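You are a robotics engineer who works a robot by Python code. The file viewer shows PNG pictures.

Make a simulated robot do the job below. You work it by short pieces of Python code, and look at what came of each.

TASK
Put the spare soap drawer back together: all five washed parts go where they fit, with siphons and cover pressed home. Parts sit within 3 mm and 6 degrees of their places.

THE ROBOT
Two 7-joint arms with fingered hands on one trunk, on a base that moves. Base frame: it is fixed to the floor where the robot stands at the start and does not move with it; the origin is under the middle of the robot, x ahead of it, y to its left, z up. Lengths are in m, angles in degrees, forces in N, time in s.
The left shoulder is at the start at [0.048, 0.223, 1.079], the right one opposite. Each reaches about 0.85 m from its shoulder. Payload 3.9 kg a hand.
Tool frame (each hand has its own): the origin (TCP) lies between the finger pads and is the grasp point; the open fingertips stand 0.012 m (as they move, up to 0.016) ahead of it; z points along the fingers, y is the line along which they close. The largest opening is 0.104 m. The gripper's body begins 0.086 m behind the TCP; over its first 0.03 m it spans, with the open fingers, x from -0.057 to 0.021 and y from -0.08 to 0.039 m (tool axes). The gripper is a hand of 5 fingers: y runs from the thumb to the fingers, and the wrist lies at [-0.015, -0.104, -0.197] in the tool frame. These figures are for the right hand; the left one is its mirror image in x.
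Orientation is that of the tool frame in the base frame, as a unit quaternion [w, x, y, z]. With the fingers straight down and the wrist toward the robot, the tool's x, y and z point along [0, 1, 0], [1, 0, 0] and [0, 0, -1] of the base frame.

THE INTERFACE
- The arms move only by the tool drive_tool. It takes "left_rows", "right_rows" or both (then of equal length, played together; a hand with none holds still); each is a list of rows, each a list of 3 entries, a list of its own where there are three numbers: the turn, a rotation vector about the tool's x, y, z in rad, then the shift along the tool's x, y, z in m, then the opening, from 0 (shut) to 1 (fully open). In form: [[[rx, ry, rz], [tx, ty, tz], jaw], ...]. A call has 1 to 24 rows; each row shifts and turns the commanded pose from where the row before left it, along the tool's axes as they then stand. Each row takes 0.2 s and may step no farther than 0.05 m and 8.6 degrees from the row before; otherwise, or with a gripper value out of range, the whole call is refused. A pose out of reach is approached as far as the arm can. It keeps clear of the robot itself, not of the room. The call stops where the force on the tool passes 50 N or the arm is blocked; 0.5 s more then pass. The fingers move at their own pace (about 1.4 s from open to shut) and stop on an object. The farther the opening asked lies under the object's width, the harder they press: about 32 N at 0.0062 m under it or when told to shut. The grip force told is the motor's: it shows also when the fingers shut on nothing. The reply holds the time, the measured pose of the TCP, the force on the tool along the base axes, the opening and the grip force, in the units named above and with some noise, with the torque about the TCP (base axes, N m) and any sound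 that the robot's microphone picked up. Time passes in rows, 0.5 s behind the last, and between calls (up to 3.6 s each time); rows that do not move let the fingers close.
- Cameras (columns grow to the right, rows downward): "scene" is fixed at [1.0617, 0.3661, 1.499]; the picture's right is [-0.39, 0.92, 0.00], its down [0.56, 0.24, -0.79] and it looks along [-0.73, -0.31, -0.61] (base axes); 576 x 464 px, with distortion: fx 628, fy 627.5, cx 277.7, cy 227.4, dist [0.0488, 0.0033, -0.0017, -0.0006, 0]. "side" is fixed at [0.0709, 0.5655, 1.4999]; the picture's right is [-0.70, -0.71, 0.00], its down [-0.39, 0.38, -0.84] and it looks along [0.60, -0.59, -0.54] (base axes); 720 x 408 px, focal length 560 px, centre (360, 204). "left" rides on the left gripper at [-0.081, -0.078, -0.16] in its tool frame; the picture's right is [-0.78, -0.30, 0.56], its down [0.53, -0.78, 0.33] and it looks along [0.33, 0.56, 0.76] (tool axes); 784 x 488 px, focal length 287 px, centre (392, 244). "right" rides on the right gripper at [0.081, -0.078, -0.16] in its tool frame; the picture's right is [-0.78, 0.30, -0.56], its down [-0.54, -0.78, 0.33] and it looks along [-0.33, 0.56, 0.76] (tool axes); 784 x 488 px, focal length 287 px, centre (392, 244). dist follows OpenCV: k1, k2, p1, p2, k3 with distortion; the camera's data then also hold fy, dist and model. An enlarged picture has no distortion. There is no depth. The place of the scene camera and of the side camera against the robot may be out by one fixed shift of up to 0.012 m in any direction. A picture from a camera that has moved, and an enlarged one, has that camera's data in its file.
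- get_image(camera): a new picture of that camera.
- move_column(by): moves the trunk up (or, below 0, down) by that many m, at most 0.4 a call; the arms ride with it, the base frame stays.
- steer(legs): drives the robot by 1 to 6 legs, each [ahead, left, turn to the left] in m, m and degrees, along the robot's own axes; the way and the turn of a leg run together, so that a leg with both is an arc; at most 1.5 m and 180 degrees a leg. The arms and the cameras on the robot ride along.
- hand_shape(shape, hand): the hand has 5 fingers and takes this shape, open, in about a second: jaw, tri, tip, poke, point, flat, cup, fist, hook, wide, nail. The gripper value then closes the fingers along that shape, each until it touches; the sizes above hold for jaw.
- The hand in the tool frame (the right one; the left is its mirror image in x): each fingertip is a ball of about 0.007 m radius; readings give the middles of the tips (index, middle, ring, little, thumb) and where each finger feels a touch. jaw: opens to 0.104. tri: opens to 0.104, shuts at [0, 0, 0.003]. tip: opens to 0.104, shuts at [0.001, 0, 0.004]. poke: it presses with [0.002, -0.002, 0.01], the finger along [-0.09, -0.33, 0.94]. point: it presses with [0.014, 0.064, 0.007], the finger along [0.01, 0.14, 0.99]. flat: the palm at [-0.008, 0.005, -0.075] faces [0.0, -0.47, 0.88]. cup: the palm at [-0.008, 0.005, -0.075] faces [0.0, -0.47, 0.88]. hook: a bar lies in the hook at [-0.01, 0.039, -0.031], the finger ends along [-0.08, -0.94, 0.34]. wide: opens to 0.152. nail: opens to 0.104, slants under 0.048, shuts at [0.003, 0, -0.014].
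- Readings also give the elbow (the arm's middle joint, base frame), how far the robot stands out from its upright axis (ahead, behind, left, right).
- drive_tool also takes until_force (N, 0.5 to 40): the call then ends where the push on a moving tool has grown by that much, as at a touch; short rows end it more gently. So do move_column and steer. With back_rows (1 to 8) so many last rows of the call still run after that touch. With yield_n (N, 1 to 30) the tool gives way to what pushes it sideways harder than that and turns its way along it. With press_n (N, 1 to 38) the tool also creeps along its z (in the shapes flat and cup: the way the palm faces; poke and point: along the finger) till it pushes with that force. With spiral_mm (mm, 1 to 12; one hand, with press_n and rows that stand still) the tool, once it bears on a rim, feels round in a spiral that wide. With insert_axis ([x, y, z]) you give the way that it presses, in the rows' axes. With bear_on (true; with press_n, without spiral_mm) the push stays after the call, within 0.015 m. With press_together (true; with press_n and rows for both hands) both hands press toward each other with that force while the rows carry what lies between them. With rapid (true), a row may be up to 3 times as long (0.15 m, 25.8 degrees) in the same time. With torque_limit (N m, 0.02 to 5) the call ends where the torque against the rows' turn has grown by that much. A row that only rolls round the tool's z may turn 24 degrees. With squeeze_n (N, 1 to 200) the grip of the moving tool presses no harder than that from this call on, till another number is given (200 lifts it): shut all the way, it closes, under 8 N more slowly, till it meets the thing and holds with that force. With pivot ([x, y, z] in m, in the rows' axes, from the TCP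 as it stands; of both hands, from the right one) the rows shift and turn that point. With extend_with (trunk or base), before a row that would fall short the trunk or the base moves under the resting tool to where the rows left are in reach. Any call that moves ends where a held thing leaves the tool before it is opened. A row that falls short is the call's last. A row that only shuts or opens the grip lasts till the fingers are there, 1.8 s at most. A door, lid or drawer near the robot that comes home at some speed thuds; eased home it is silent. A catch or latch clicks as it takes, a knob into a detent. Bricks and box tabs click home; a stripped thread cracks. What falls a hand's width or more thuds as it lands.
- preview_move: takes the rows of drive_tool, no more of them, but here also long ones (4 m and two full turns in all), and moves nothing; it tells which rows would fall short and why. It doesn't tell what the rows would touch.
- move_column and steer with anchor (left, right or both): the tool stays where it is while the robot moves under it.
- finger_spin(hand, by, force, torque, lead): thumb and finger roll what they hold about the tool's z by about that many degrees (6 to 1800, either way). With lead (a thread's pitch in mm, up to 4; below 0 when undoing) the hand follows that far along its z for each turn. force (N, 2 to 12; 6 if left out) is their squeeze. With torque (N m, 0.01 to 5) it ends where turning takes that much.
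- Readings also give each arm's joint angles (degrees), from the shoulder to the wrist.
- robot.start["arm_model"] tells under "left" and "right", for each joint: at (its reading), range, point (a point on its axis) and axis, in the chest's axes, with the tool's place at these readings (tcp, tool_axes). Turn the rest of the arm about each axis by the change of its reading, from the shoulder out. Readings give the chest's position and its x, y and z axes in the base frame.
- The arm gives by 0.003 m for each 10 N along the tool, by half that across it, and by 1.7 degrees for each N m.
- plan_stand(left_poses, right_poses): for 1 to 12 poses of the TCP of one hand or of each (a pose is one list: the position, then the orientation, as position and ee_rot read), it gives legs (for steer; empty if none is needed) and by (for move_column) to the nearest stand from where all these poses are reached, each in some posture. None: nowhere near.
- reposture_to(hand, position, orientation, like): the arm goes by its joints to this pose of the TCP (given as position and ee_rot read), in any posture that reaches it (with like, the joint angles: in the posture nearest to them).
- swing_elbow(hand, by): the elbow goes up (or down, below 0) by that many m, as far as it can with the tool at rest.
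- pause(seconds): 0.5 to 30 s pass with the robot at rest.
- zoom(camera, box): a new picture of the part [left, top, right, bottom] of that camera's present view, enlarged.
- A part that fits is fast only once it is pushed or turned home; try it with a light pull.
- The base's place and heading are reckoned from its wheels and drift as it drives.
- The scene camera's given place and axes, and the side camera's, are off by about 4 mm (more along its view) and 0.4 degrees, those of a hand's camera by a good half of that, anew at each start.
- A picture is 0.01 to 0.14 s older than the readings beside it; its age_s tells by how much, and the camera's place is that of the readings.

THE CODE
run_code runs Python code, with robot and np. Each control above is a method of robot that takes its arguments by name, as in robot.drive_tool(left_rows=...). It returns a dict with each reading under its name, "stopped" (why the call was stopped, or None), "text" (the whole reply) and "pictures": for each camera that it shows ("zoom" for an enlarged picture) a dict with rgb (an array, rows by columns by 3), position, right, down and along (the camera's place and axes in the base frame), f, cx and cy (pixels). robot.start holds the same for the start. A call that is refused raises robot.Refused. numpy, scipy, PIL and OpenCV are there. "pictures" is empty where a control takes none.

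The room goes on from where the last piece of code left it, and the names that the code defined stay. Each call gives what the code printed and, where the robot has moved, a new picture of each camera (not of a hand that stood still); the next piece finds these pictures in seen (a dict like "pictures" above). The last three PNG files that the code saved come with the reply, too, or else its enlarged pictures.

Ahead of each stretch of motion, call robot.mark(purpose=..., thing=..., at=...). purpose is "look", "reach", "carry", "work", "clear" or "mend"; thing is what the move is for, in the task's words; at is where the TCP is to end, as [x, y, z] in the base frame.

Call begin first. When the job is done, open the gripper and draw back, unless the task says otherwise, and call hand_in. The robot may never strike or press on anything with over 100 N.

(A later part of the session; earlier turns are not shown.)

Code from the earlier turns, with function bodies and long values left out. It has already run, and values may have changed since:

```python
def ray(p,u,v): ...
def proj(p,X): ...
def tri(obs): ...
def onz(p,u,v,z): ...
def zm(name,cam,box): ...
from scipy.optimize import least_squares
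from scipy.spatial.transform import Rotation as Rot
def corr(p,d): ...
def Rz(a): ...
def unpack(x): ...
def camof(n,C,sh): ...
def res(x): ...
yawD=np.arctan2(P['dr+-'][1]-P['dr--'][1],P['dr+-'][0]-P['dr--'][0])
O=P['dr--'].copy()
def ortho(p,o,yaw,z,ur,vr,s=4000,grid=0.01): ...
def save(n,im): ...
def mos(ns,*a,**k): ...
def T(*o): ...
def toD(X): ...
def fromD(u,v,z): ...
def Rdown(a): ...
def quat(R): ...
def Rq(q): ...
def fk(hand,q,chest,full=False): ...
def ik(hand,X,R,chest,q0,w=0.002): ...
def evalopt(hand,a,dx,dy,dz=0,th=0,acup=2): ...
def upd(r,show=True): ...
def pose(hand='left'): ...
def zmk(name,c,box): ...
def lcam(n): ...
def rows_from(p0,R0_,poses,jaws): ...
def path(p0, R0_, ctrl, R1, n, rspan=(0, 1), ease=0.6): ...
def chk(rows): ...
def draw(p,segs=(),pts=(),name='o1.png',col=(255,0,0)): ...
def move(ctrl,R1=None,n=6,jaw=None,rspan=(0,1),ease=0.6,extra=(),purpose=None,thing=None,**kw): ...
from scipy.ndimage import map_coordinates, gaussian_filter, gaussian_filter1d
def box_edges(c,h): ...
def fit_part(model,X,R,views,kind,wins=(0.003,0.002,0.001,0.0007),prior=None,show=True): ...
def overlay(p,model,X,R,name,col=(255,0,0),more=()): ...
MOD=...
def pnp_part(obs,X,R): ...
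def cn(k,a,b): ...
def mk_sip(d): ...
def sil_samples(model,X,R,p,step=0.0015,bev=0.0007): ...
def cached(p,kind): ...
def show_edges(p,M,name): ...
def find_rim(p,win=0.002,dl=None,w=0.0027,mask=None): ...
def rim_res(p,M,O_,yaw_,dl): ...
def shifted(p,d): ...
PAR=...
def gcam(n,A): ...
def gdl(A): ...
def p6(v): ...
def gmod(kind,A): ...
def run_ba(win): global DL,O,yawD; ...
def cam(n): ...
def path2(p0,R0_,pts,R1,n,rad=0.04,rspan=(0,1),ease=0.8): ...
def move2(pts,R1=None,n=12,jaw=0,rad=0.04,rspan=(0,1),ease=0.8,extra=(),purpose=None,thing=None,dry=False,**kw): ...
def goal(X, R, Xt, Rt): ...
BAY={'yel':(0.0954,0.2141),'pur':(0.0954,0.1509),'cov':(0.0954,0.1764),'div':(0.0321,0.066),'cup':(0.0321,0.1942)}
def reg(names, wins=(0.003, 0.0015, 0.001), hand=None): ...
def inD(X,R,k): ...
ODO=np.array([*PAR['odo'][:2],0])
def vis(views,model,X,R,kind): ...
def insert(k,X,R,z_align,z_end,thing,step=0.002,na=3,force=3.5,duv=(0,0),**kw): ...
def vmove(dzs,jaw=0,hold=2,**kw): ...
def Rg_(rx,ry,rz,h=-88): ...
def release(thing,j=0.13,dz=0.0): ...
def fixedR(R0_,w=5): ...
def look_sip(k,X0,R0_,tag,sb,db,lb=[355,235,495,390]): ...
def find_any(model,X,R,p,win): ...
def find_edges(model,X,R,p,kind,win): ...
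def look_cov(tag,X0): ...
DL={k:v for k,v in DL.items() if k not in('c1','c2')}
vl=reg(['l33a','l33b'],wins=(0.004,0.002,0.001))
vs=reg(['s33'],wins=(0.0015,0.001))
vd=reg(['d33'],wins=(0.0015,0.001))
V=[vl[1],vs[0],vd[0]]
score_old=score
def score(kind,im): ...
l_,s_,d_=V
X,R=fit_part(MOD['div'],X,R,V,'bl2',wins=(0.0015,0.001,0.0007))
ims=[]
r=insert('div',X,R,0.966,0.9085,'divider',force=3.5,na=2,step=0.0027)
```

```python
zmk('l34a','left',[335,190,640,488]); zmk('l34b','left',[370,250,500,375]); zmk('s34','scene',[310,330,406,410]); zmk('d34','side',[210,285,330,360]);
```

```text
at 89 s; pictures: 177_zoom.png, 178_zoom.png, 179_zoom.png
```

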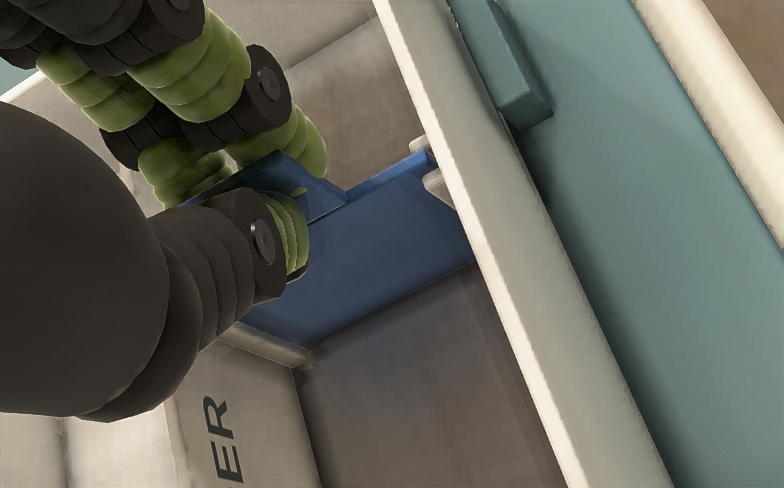

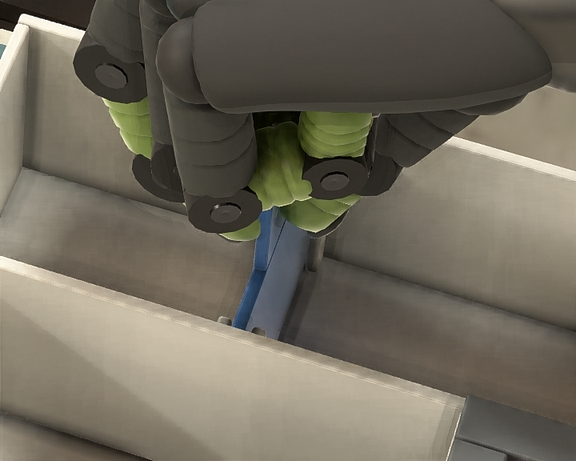

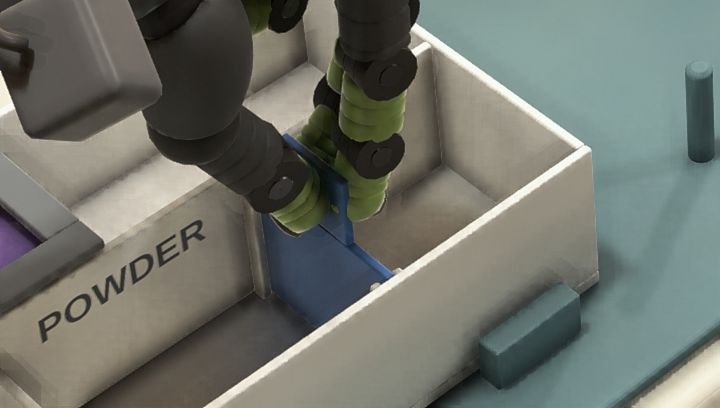

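```python
cu=PAR['cup'];yawC=cu[3]+np.pi/2
MOD['cup']=[('box',[0,0,-0.021],[0.0292,0.0424,0.021]),('box',[0,0,0.0108],[0.014,0.002,0.0108])]
Vc=[cam('s7'),cam('r5'),cam('l6'),cam('d1')]
Xu,Ru=fit_part(MOD['cup'],cu[:3],Rz(yawC),Vc,'blu',wins=(0.002,0.001,0.0007))
print('tab',T(('s7',306,146),('r5',414,156),('l6',550,94)),T(('s7',213,120),('r5',496,208),('l6',616,51)))
RIN=Rz(-yawD)@Rg_(-5,0,0.5);RU=Rz(yawC)@RIN
gU=np.array([Xu[0],Xu[1],0.9215])+Rz(yawC)@[0,0.0004,0]-ODO;print(gU)
release('divider')
p,_=pose();g=gU+[0,0,0.032]
r=move2([[p[0],p[1]-0.008,1.0],[g[0],g[1],1.0],g],RU,n=17,jaw=(0.13,0.25),rad=[(0.03,0.05),(0.05,0.035)],rspan=(0.03,0.95),ease=0.6,purpose='reach',thing='liquid cup')
zmk('l35','left',[335,225,510,400]); zmk('s35','scene',[45,265,165,400]); zmk('d35','side',[320,175,420,260]);
```

```text
fit [ 0.6611 -0.0375  0.9065] rot [-0.87  1.3  91.86] n [126, 195, 132, 138] med mm 0.148
tab (array([ 0.6603, -0.0245,  0.926 ]), [0.4, 0.7, 0.3]) (array([ 0.6617, -0.0509,  0.9255]), [0.1, 0.5, 0.6])
[ 0.6583 -0.038   0.9215]
t 91.3 stop None pos [0.5774, 0.2599, 0.9582] rot [-7.13  1.25  0.87] F [0.3, 0.6, -0.1] T [-0.03, 0.0, 0.04] w 0.0144 grip 0.1 q [108.7, 69.0, -92.8, 98.9, 133.4, -74.2, -59.6]
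n 17 max step 0.028 rot 7.5 to [ 0.6583 -0.038   0.9535]
t 95.8 stop None pos [0.6584, -0.0382, 0.9537] rot [-3.63 -3.63 90.62] F [0.2, 0.2, -0.1] T [-0.02, -0.03, 0.0] w 0.0259 grip 0.2 q [125.6, 9.7, -109.3, 100.5, 72.1, -73.4, 98.1]
at 96 s; pictures: scene, left, side, 183_zoom.png, 184_zoom.png, 185_zoom.png
```

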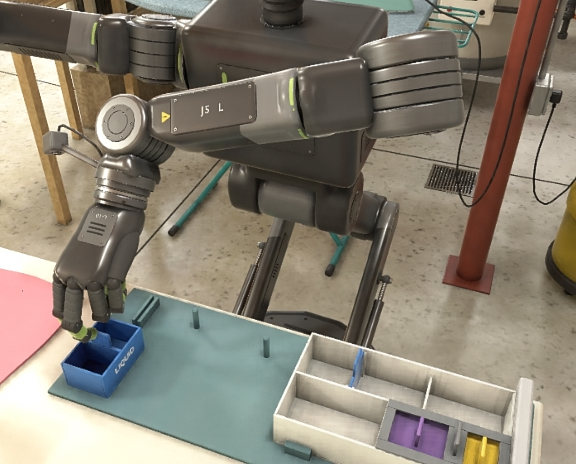

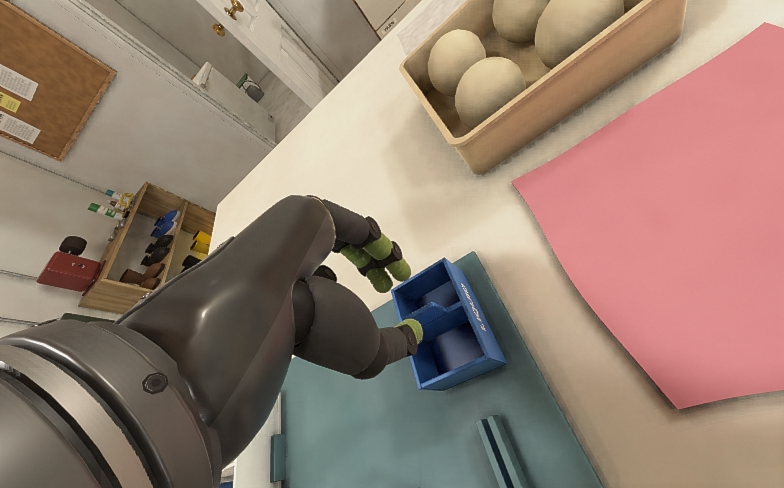

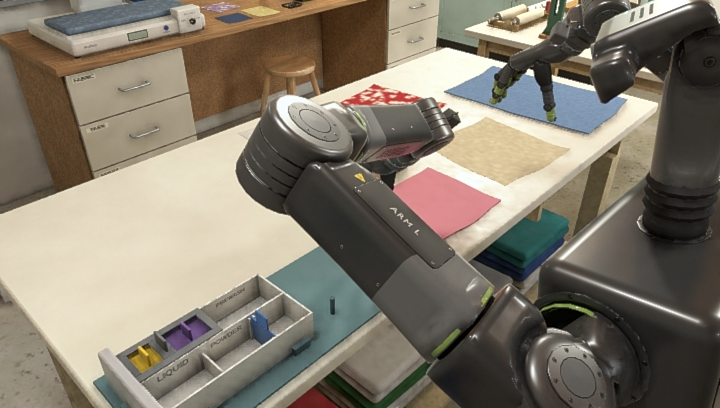

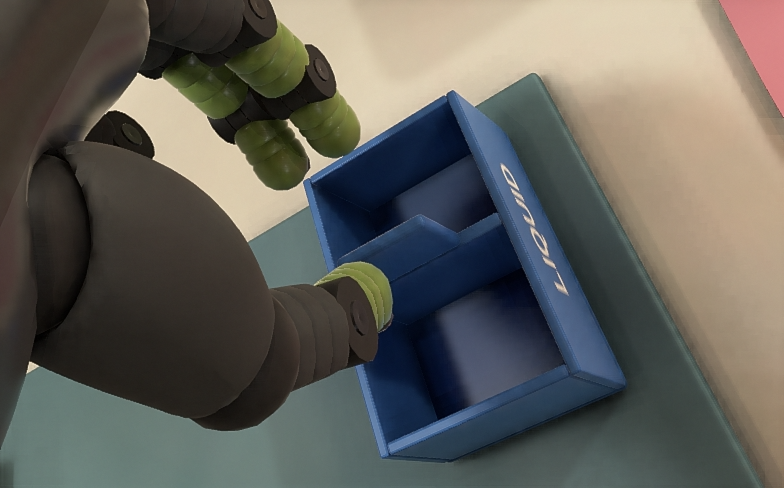

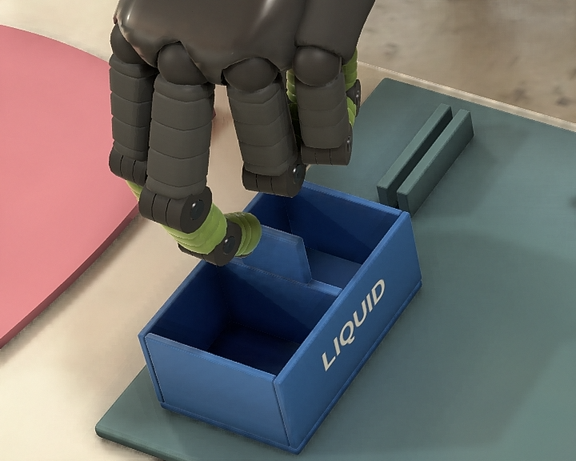

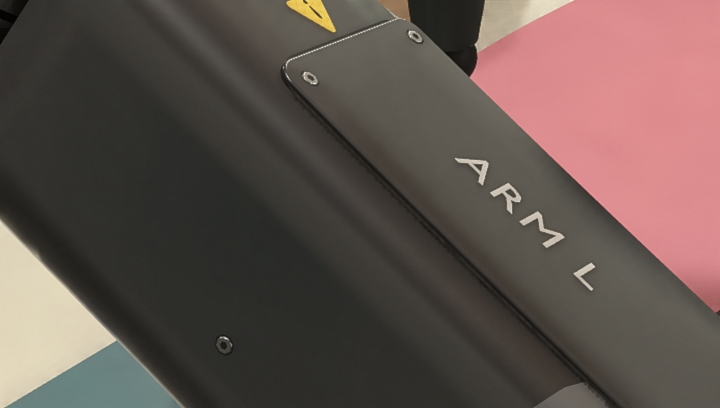

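```python
l_=cam('l35');print(cu)
for (u,v),(a,b) in (((305,181),(1,1)),((452,91),(1,-1)),((574,370),(-1,-1)),((385,457),(-1,1))):
    Xw=cu[:3]+Rz(cu[3])@[a*cu[4]/2,b*cu[5]/2,0];print((onz(l_,u,v,cu[2])-Xw)*1000)
print('bottom',T(('s35',298,452),('r30',-1,-1)) if 0 else '', T(('s7',300,451),('l6',419,161)), T(('r30',526,246),('r5',404,431),('d30',219,162)))
MOD['cup']=[('box',[0,0,-0.021],[0.0292,0.0423,0.021])]
Vc=[cam('s7'),cam('r5'),cam('l6'),cam('d1'),cam('d31')]
Xu,Ru=fit_part(MOD['cup'],cu[:3]+[0,0,0.0003],Rz(yawC),Vc,'any',wins=(0.0012,0.001,0.0007))
Xl,Rl=fit_part(MOD['cup'],Xu,Ru,[l_],'any',wins=(0.003,0.002,0.001),prior=fixedR(Ru));print((Xl-Xu)*1000)
vis([cam('s7'),cam('r5')],MOD['cup'],Xu,Ru,'any');overlay(l_,MOD['cup'],Xl,Rl,'o3.png');
```

```text
[ 0.6608 -0.0379  0.9038  0.039   0.0841  0.058 ]
[-0.7149 -1.2213  0.    ]
[-0.8715  0.3774  0.    ]
[-0.1622  1.7336  0.    ]
[-0.5689 -1.302   0.    ]
bottom  (array([ 0.702 , -0.0079,  0.8643]), [0.4, 0.4]) (array([ 0.62  , -0.068 ,  0.8632]), [0.5, 0.8, 0.4])
fit [ 0.6621 -0.0382  0.9044] rot [ 1.72  1.45 92.25] n [161, 176, 155, 166, 107] med mm 0.2
fit [ 0.6614 -0.0372  0.9021] rot [ 0.11 -1.07 91.92] n [169] med mm 0.067
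[-0.6629  1.0375 -2.3852]
at 96 s; pictures: o1.png, o2.png, o3.png
```

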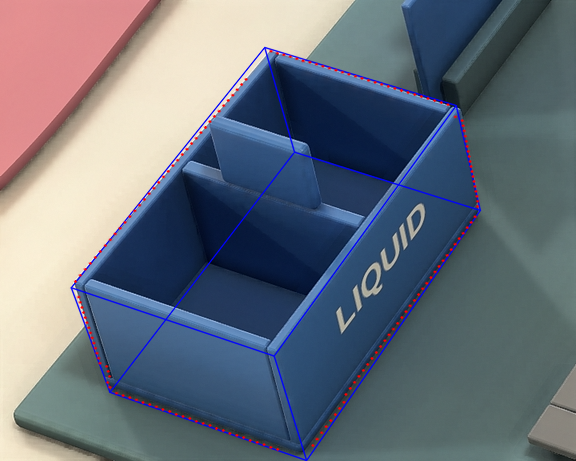

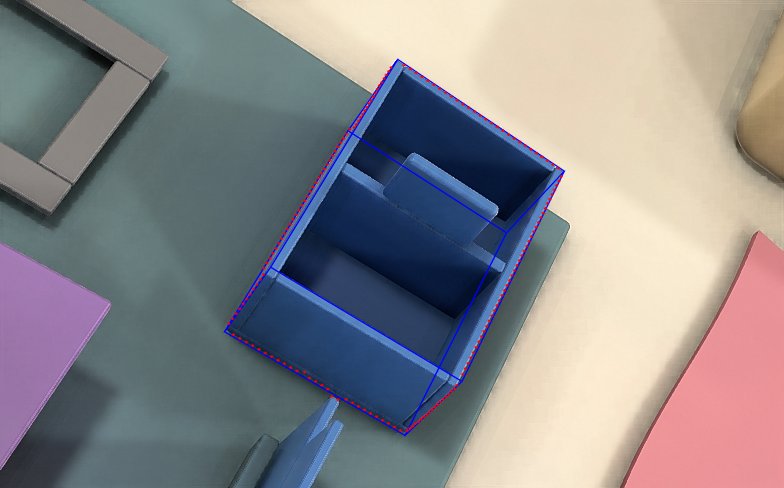

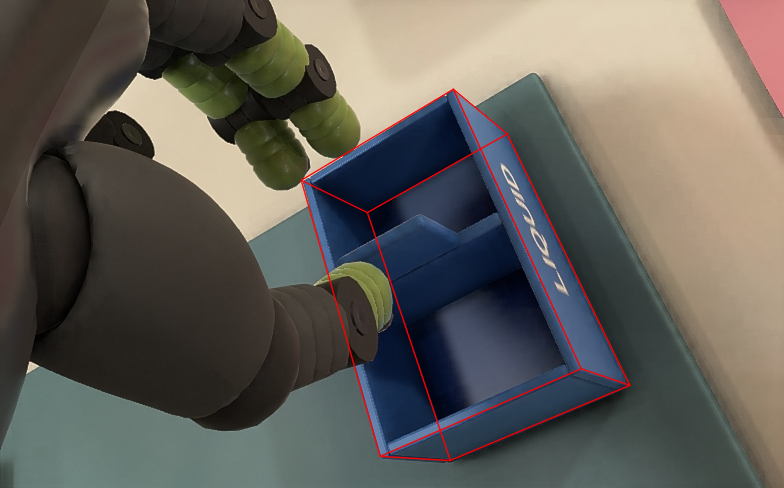

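```python
par=np.array([0.6608,-0.0379,0.9038,yawC,0.057,0.084,0.041])
def mk_cup(a): return [('box',[0,0,-a[6]/2],[a[4]/2,a[5]/2,a[6]/2])]
for win in(0.0015,0.001,0.0007):
    M=[find_edges(mk_cup(par),par[:3],Rz(par[3]),v,'any',win) for v in Vc];p0=par.copy()
    def f(a):
        dd=a[4:]-p0[4:];r=[]
        for v,m in zip(Vc,M):
            q=np.array([k[0] for k in m]);sg=np.array([k[4][1] for k in m]);q=q+np.stack([sg[:,0]*dd[0]/2,sg[:,1]*dd[1]/2,np.minimum(sg[:,2],0)*dd[2]],1)
            r.append(((proj(v,a[:3]+q@Rz(a[3]).T)-np.array([k[1] for k in m]))*np.array([k[2] for k in m])).sum(1)/np.array([k[3] for k in m]))
        return np.concatenate(r)
    s=least_squares(f,par,x_scale=0.001,loss='cauchy',f_scale=0.25);par=s.x
print(par,np.degrees(par[3]),np.median(abs(s.fun)))
MOD['cup']=mk_cup(par);Xu,Ru=par[:3].copy(),Rz(par[3])
Xl,Rl=fit_part(MOD['cup'],Xu,Ru,[l_],'any',wins=(0.003,0.002,0.001),prior=fixedR(Ru));print((Xl-Xu)*1000)
vis([l_],MOD['cup'],Xl,Rl,'any')
```

```text
[ 0.661  -0.0381  0.9037  1.6081  0.0584  0.0851  0.0398] 92.13966917505427 0.10078424573952924
fit [ 0.6611 -0.0373  0.9026] rot [-0.02 -0.03 92.11] n [169] med mm 0.077
[ 0.0185  0.7085 -1.0907]
at 96 s; pictures: o1.png
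```

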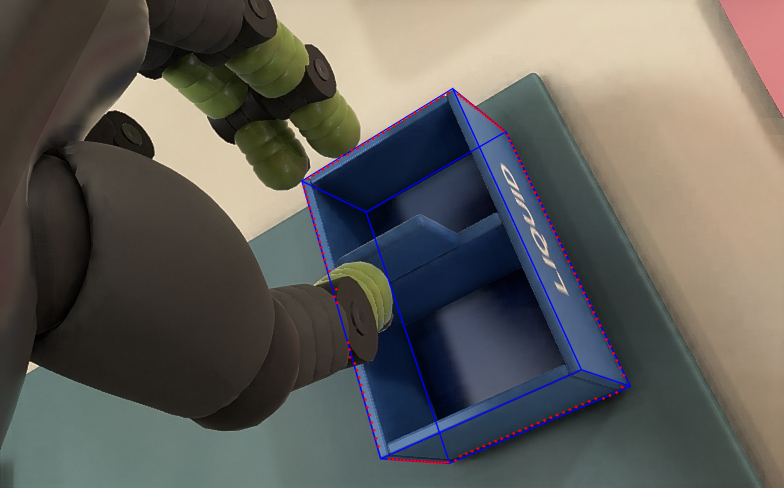

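```python
g=np.array([Xl[0],Xl[1],0.921])+Rz(yawC)@[0,0.0004,0]-ODO
r=move([g+[0,0,0.02],g],n=5,jaw=(0.25,0.15),extra=[0,0],purpose='reach',thing='liquid cup');print(r['left_fingertips'],r['left_touch'],r.get('left_mean force'))
zmk('l36','left',[335,215,520,405]); zmk('s36','scene',[45,295,165,405]);
V=[cam('l36'),cam('s36')]
X,R=fit_part(MOD['cup'],Xu,Ru,V,'any',wins=(0.004,0.003,0.002,0.001));vis(V,MOD['cup'],X,R,'any')
```

```text
n 7 max step 0.008 rot 0.0 to [ 0.6583 -0.0379  0.921 ]
t 98.4 stop None pos [0.6583, -0.0386, 0.921] rot [-3.63 -3.63 90.62] F [0.1, -0.7, -0.6] T [0.01, -0.02, -0.02] w 0.0014 grip 32.2 q [122.3, 9.1, -111.2, 101.5, 67.9, -72.6, 101.4]
[[-0.0066, 0.0077, 0.0039], [0.0089, 0.0065, 0.0036], [0.0249, -0.0071, -0.0588], [0.0362, -0.0075, -0.0655], [0.0001, -0.0047, 0.0017]] [[-0.0064, 0.004, 0.0029], [0.0082, 0.0016, 0.0025], None, None, [-0.0005, -0.0013, 0.0031]] [0.1, 0.3, 0.04]
fit [ 0.6622 -0.0386  0.9049] rot [ 1.26 -0.32 97.79] n [144, 141] med mm 0.071
at 98 s; pictures: scene, left, side, o1.png, o2.png
```

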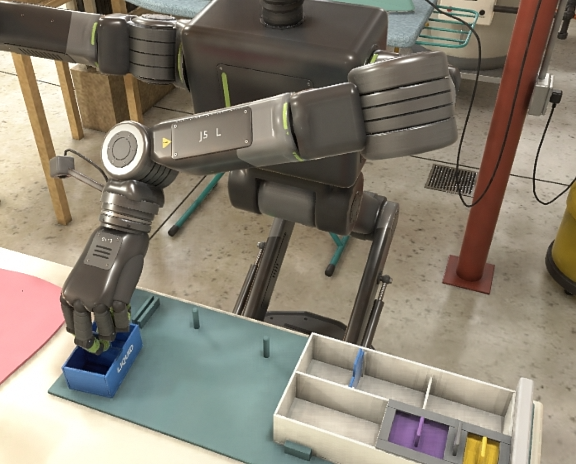

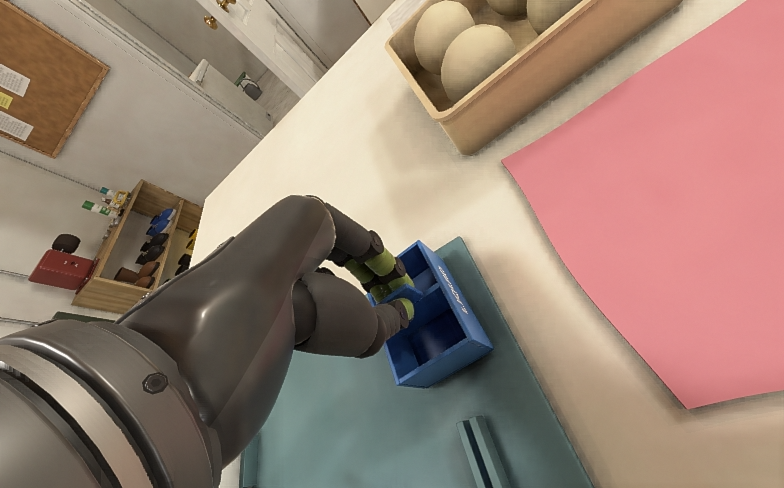

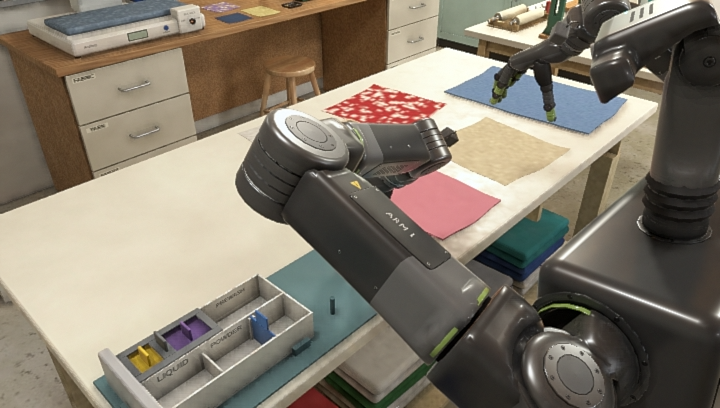

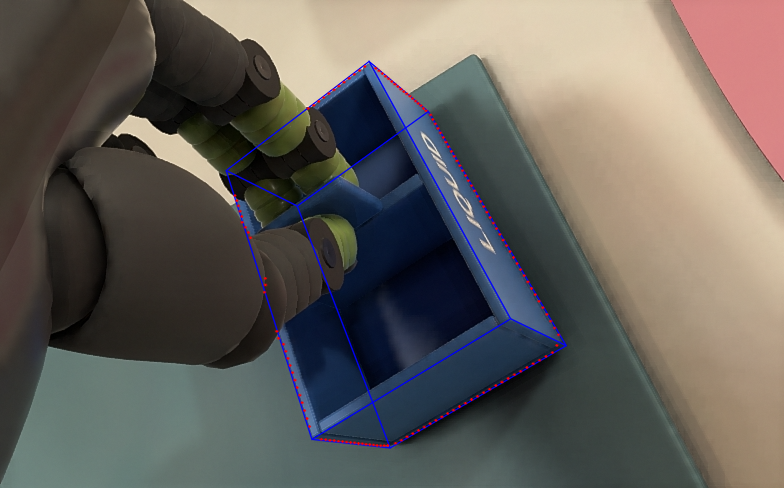

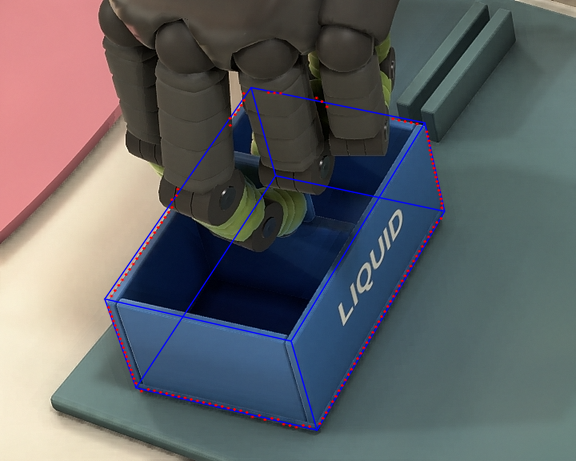

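```python
BAY['cup']=(0.03205,0.1944)
g,Rg=goal(X,R,fromD(*BAY['cup'],0.970),Rz(yawD+np.radians(2)));p,_=pose();g=g-[-0.001,0.0025,0]
print(np.degrees(Rot.from_matrix(Rg@Rdown(-88).T).as_rotvec()))
r=move2([p+[0,0,0.095],[g[0],g[1],p[2]+0.095],g],Rg,n=22,rad=[(0.06,0.06),(0.04,0.025)],rspan=(0.06,0.88),ease=0.7,purpose='carry',thing='liquid cup')
print(r['left_fingertips'],r['left_touch'])
zmk('l37a','left',[335,100,640,440]); zmk('l37b','left',[335,215,520,405]); zmk('s37','scene',[400,335,545,464]); zmk('d37','side',[110,295,260,408]);
```

```text
[-5.2315  1.1141 -2.9508]
n 22 max step 0.032 rot 7.0 to [0.5729 0.388  0.986 ]
t 104.0 stop None pos [0.5735, 0.3898, 0.9846] rot [-5.29  0.94 -2.8 ] F [-0.1, -0.5, 0.7] T [-0.01, 0.01, -0.02] w 0.0003 grip 31.9 q [111.0, 73.0, -90.9, 80.8, 134.1, -95.4, -75.7]
[[-0.0079, 0.0082, 0.0037], [0.0089, 0.0065, 0.0036], [0.0248, -0.0042, -0.0646], [0.0365, -0.0057, -0.0707], [0.0001, -0.0047, 0.0017]] [[-0.0077, 0.004, 0.0021], [0.0081, 0.0022, 0.002], None, None, [0.0001, -0.0012, 0.0032]]
at 104 s; pictures: scene, left, side, 194_zoom.png, 195_zoom.png, 196_zoom.png
```

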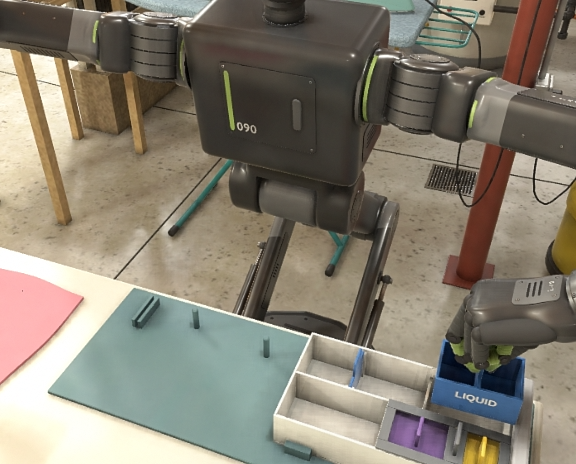

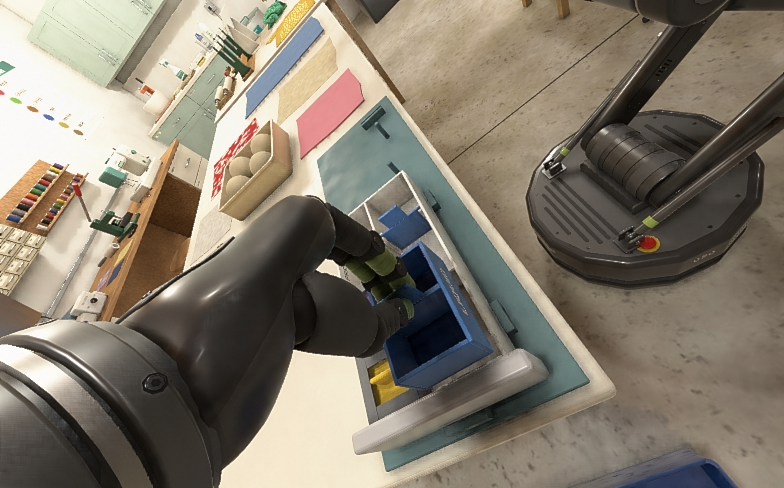

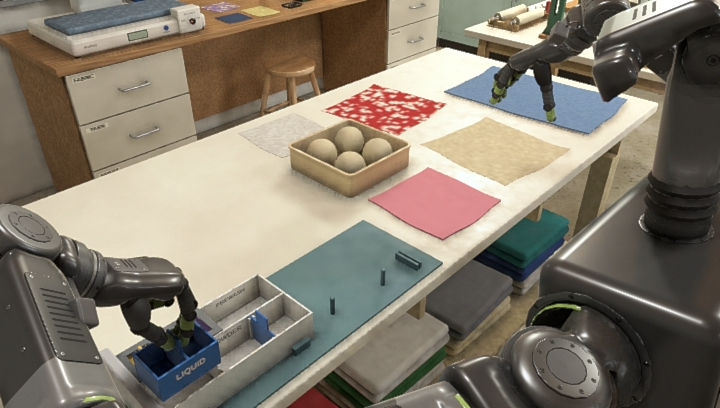

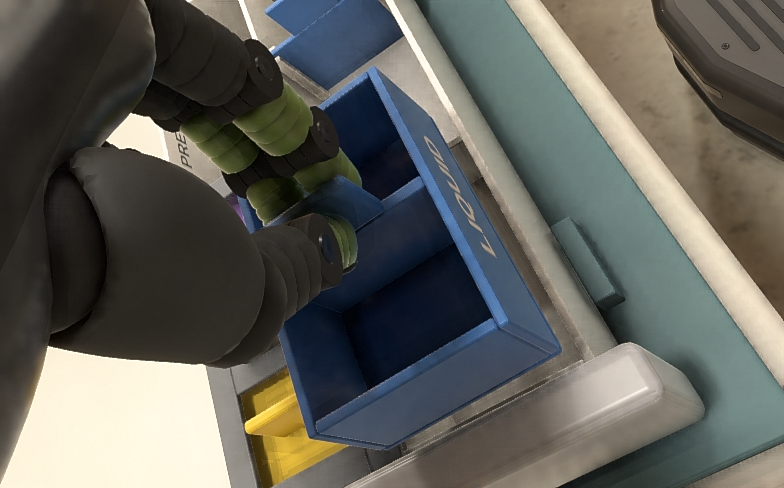

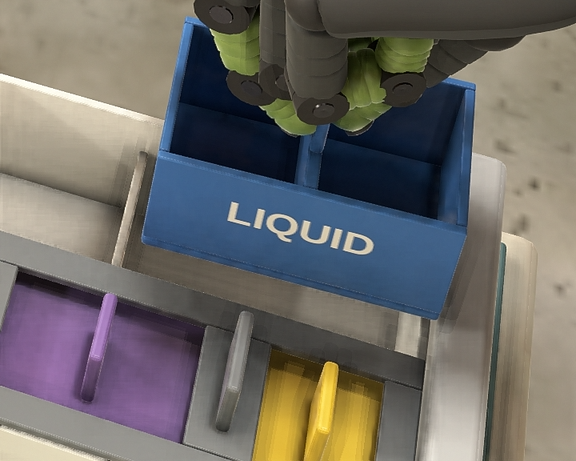

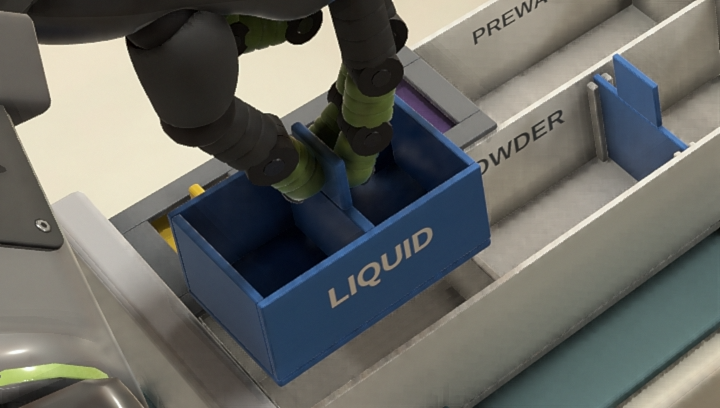

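```python
zmk('s37c','scene',[270,325,410,440]);zmk('d37c','side',[200,268,325,360]);zmk('l37c','left',[335,160,470,270]);
vl=reg(['l37a','l37b','l37c'],wins=(0.004,0.002,0.001));vs=reg(['s37','s37c'],wins=(0.0015,0.001));vd=reg(['d37','d37c'],wins=(0.0015,0.001));V=[vl[1],vs[0],vd[0]]
l_,s_,d_=V;H=par[6]
X,R=pnp_part([(l_,cn('cup',-1,-1),374,68),(l_,cn('cup',-1,1),503,326),(l_,cn('cup',1,1),310,436),(s_,cn('cup',-1,-1),187,17),(s_,cn('cup',-1,1),475,85),(s_,cn('cup',1,1),466,227),(s_,cn('cup',1,-1),158,154),(d_,cn('cup',1,1),168,213),(d_,cn('cup',-1,1),262,307),(d_,cn('cup',-1,-1),480,166)],fromD(*BAY['cup'],0.97),Rz(yawD));inD(X,R,'cup')
X,R=fit_part(MOD['cup'],X,R,V,'any',wins=(0.0015,0.001,0.0007));inD(X,R,'cup')
for sub in (V[:2],V[::2],V[1:]): inD(*fit_part(MOD['cup'],X,R,sub,'any',wins=(0.001,),show=False),'cup')
print('bottom centre',toD(X+R@[0,0,-H]))
overlay(V[0],MOD['cup'],X,R,'o1.png');overlay(V[2],MOD['cup'],X,R,'o2.png')
save('o3.png',np.hstack([ortho(v,O,yawD,0.907,(-0.005,0.07),(0.135,0.165),s=9000,grid=0.005) for v in [vs[0],cam('s4'),cam('l7'),cam('l3')]]))
```

```text
['l37a', 'l37b', 'l37c'] n 184 med 0.06 d mm [-2.7  3.   0.9] deg [ 0.05 -0.05  0.02] ['b', 'f', 'm', 'n']
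['s37', 's37c'] n 113 med 0.04 d mm [-0.4  0.2  0. ] deg [ 0.03  0.04 -0.03] ['b', 'f', 'm', 'n']
['d37', 'd37c'] n 172 med 0.05 d mm [-1.1  0.3 -0. ] deg [ 0.02 -0.01  0.  ] ['b', 'f', 'm', 'n']
pnp [0.5729 0.391  0.9695] [ 1.55 -1.37  3.51] [ 0.1 -1.4  4.8 -3.8 -2.1  1.4 -0.6 -0.5 -1.  -1.  -1.   4.9  0.4  0.4
 -0.9 -0.9 -1.2  1.  -0.5  0.8]
  off bay mm [-0.34  1.73] z 0.9695 rot [ 1.57 -1.34  1.38]
fit [0.5731 0.391  0.9698] rot [ 1.14 -0.67  3.57] n [146, 149, 155] med mm 0.1
  off bay mm [-0.2   1.74] z 0.9698 rot [ 1.15 -0.65  1.44]
  off bay mm [-0.23  1.84] z 0.9697 rot [ 1.04 -0.73  1.52]
  off bay mm [-0.26  1.73] z 0.9698 rot [ 1.07 -0.79  1.37]
  off bay mm [-0.15  1.79] z 0.9697 rot [ 1.14 -0.63  1.52]
bottom centre [0.0323 0.1969 0.0165]
at 104 s; pictures: o1.png, o2.png, o3.png
```

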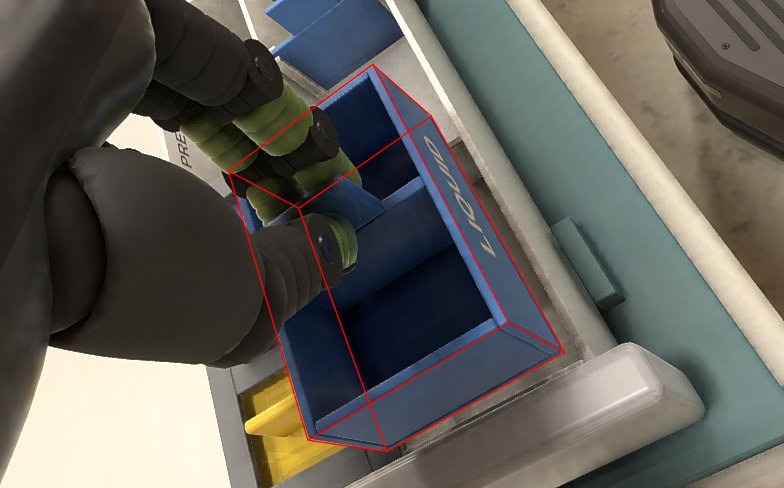

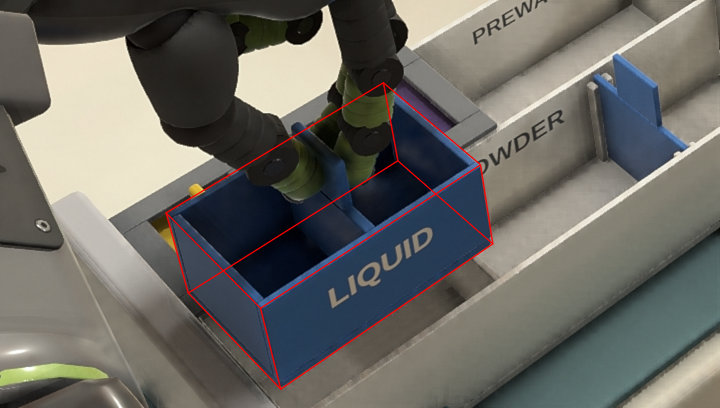

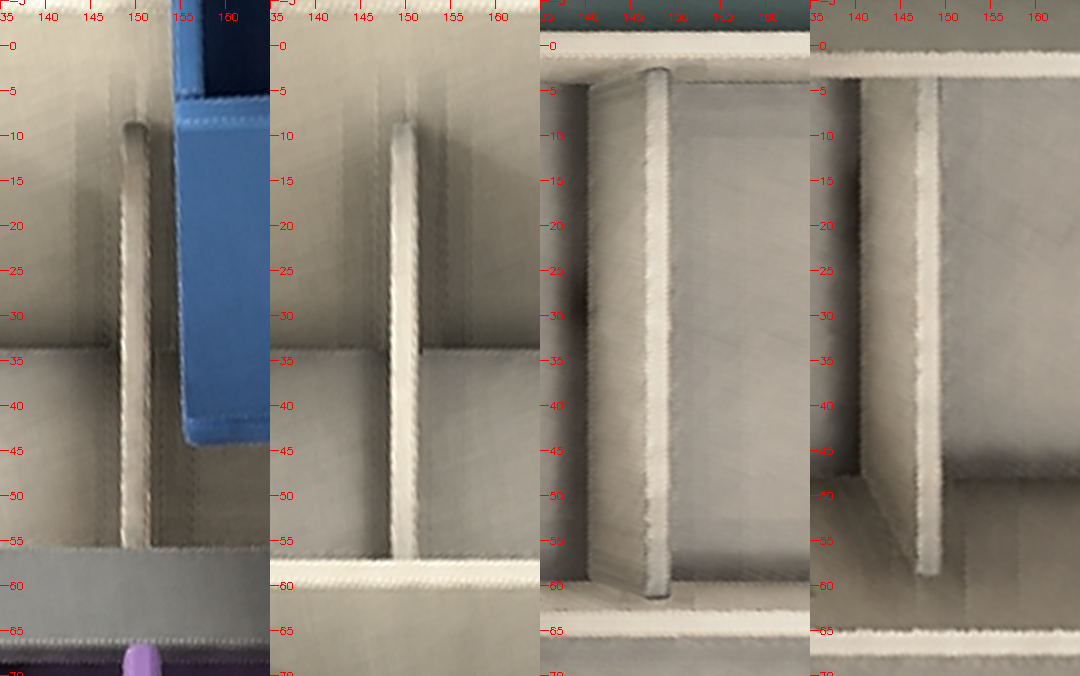

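```python
BAY['cup']=(0.03205,0.19465)
g,Rg=goal(X,R,fromD(*BAY['cup'],0.959),Rz(yawD));p,_=pose()
r=move2([[g[0],g[1],p[2]-0.003],g],Rg,n=4,rad=0.004,rspan=(0,0.6),ease=0.4,purpose='carry',thing='liquid cup')
def look_cup(tag,X0):
    zmk('l%sa'%tag,'left',[335,100,640,440]); zmk('l%sb'%tag,'left',[335,215,520,405]); zmk('l%sc'%tag,'left',[335,145,470,265]);zmk('s%s'%tag,'scene',[400,340,545,464]); zmk('d%s'%tag,'side',[110,300,260,408]);zmk('s%sc'%tag,'scene',[270,325,410,440]);zmk('d%sc'%tag,'side',[200,268,325,360])
    vl=reg(['l%sa'%tag,'l%sb'%tag,'l%sc'%tag],wins=(0.004,0.002,0.001));vs=reg(['s%s'%tag,'s%sc'%tag],wins=(0.0015,0.001));vd=reg(['d%s'%tag,'d%sc'%tag],wins=(0.0015,0.001));V=[vl[1],vs[0],vd[0]]
    X,R=fit_part(MOD['cup'],X0,Rz(yawD),V,'any',wins=(0.002,0.0015,0.001,0.0007));inD(X,R,'cup');print('bottom centre',toD(X+R@[0,0,-H]));vis(V,MOD['cup'],X,R,'any');return X,R,V
X,R,V=look_cup('38',fromD(*BAY['cup'],0.959))
```

```text
n 4 max step 0.003 rot 0.9 to [0.5739 0.3885 0.9738]
t 105.2 stop None pos [0.5729, 0.3875, 0.9732] rot [-6.57  1.61 -4.41] F [-0.7, -1.0, -0.4] T [0.01, 0.01, -0.03] w 0.0001 grip 32.7 q [109.0, 72.7, -91.0, 80.0, 135.3, -95.4, -78.2]
['l38a', 'l38b', 'l38c'] n 160 med 0.06 d mm [-3.   3.6 -0.3] deg [0.02 0.04 0.11] ['b', 'f', 'm', 'n']
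['s38', 's38c'] n 113 med 0.03 d mm [-0.4  0.2  0. ] deg [ 0.03  0.04 -0.03] ['b', 'e', 'f', 'm', 'n']
['d38', 'd38c'] n 151 med 0.06 d mm [-0.9  0.3 -0. ] deg [ 0.03 -0.01 -0.01] ['b', 'f', 'm', 'n']
fit [0.5729 0.3889 0.9579] rot [0.15 0.5  2.22] n [147, 154, 154] med mm 0.101
  off bay mm [-0.43 -0.62] z 0.9579 rot [0.14 0.5  0.09]
bottom centre [0.0313 0.1941 0.0046]
at 105 s; pictures: scene, left, side, o1.png, o2.png, o3.png
```

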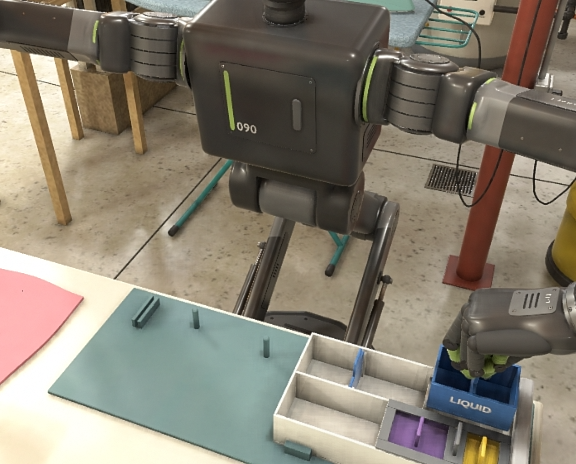

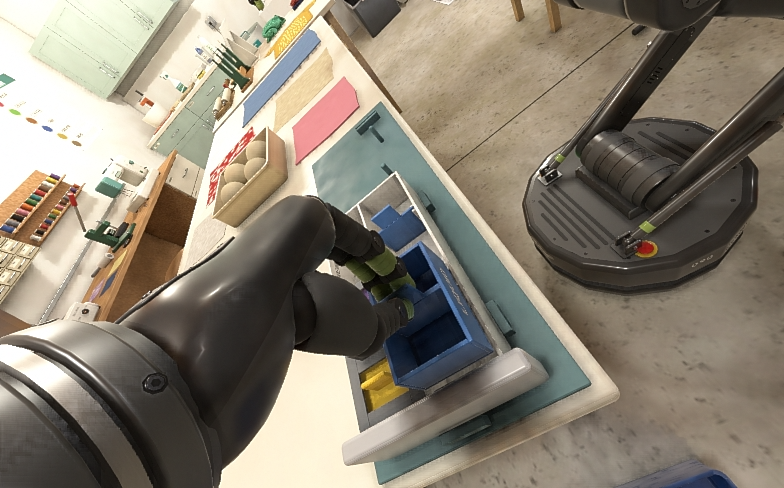

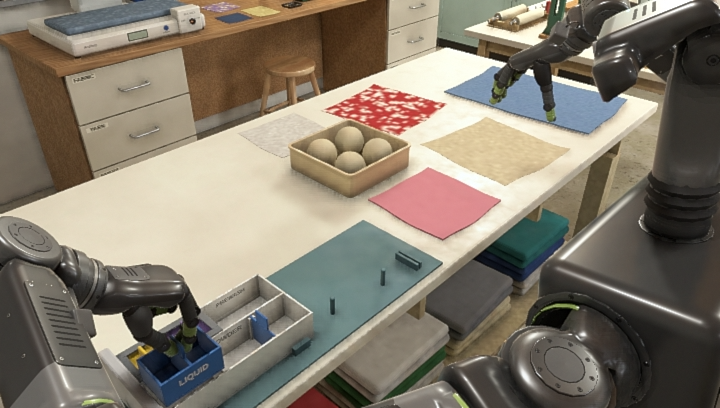

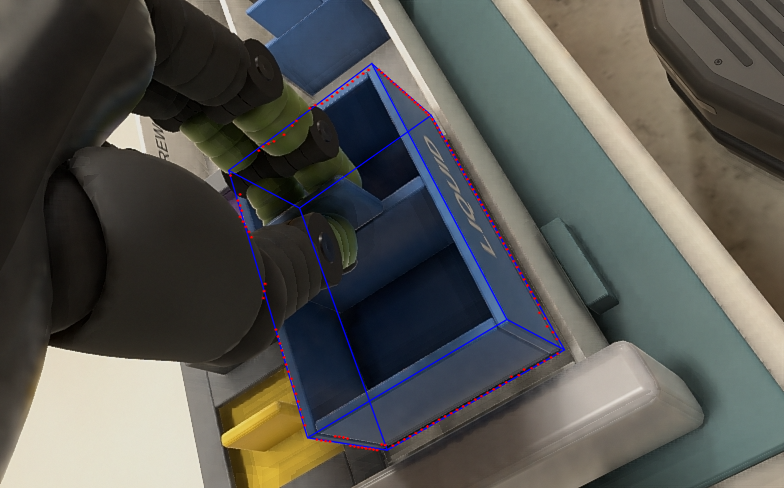

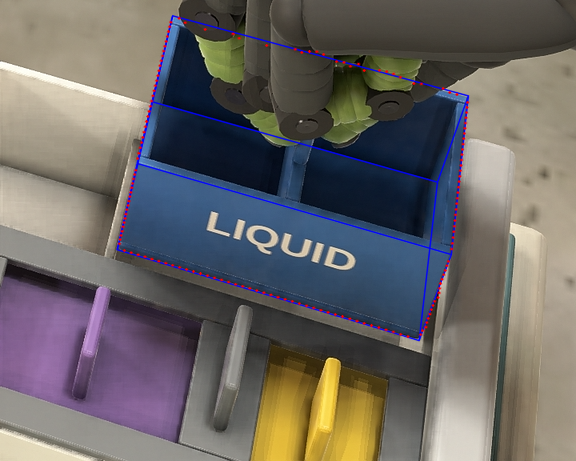

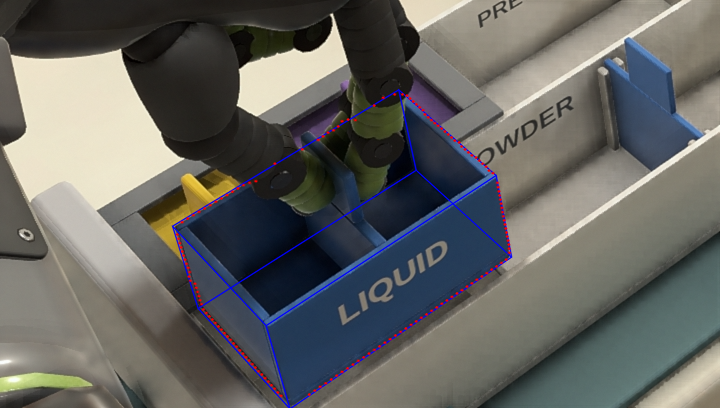

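```python
r=insert('cup',X,R,0.9565,0.9015,'liquid cup',force=3.5,na=2,step=0.00255);print([l for l in r['text'].split('\n') if l.startswith('heard')])
zmk('l39','left',[335,215,520,405]);zmk('s39','scene',[400,350,545,464]); zmk('d39','side',[110,310,260,408]);
```

```text
n 24 max step 0.003 rot 0.3 [0.5732 0.3882 0.9168]
t 110.5 stop stopped in row 24 (left hand): the force on the tool changed by as much as was asked; the commanded pose now lies on the row's line, as far along as the tool got pos [0.573, 0.3904, 0.9238] rot [-6.67  1.03 -4.29] F [0.6, -0.3, 0.4] T [0.07, 0.05, 0.06] w 0.0004 grip 32.1 q [102.6, 74.3, -91.5, 81.7, 134.5, -89.8, -83.2]
part z about 0.9084841005164382
[]
at 110 s; pictures: scene, left, side, 213_zoom.png, 214_zoom.png, 215_zoom.png
```

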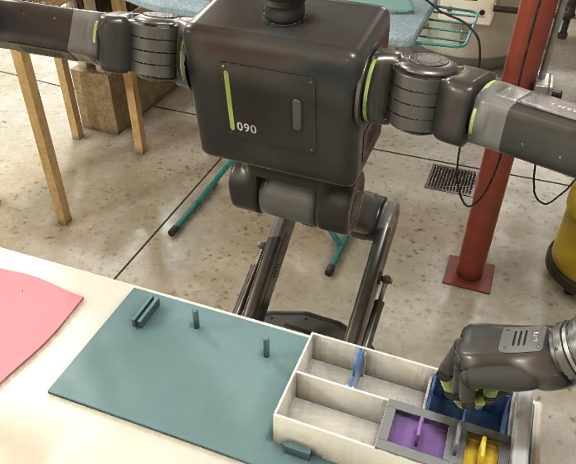

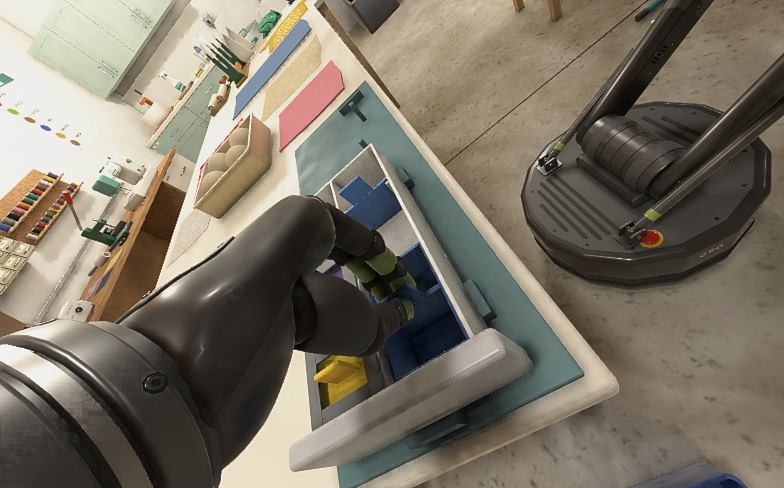

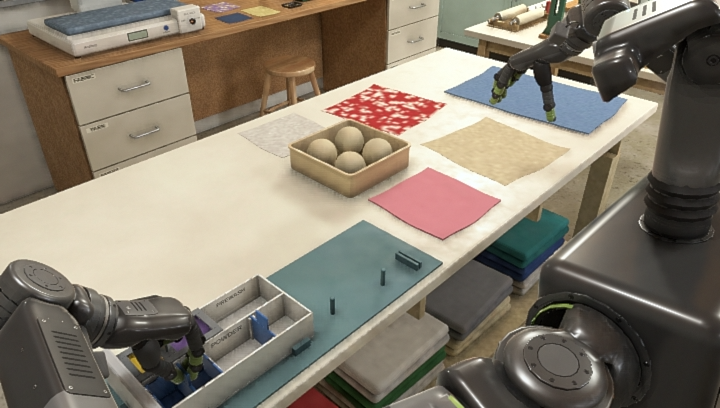

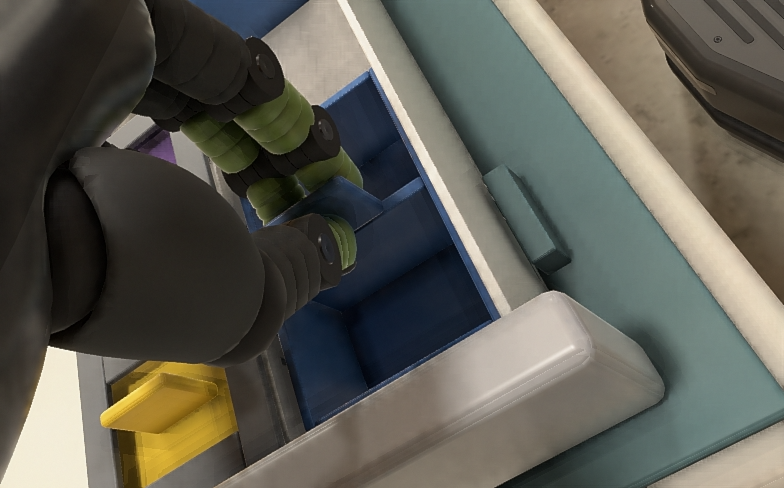

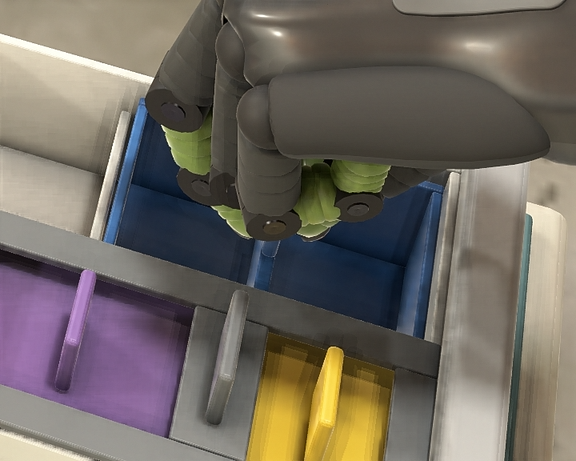

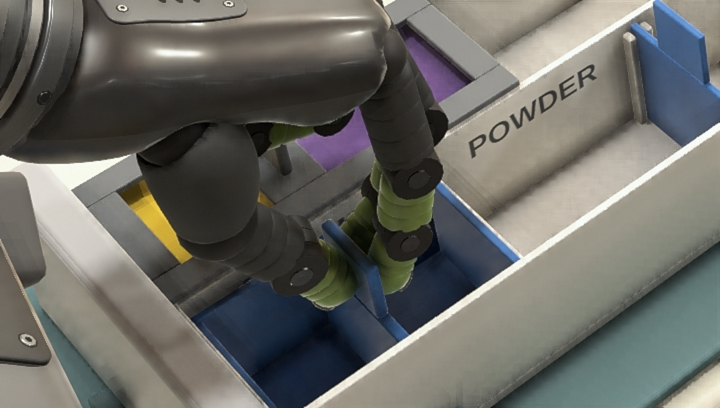

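```python
release('liquid cup')
p,S=pose();g=np.array([0.50,0.37,1.06])
r=move2([[p[0],p[1],1.01],g],Rg_(-5,0,0),n=9,jaw=[0.2,0.3,0.45,0.6,0.75,0.9,1,1,1],rad=0.04,purpose='clear',thing='liquid cup')
zmk('s40','scene',[365,365,545,464]); zmk('d40','side',[105,295,290,408]);zmk('s40c','scene',[270,325,410,440]);
```

```text
t 112.5 stop None pos [0.5726, 0.3886, 0.9527] rot [-6.67  1.03 -4.29] F [0.9, -0.3, 0.2] T [-0.01, 0.02, -0.01] w 0.014 grip 0.2 q [105.0, 73.7, -89.3, 81.1, 134.5, -93.2, -80.1]
n 9 max step 0.022 rot 0.7 to [0.5  0.37 1.06]
t 114.8 stop None pos [0.5006, 0.3696, 1.0601] rot [-5.16  0.14 -0.39] F [0.2, -0.4, 0.2] T [-0.01, -0.01, 0.01] w 0.1021 grip 0.0 q [115.3, 81.4, -79.2, 95.3, 136.5, -100.1, -58.7]
at 115 s; pictures: scene, left, side, 220_zoom.png, 221_zoom.png, 222_zoom.png
```

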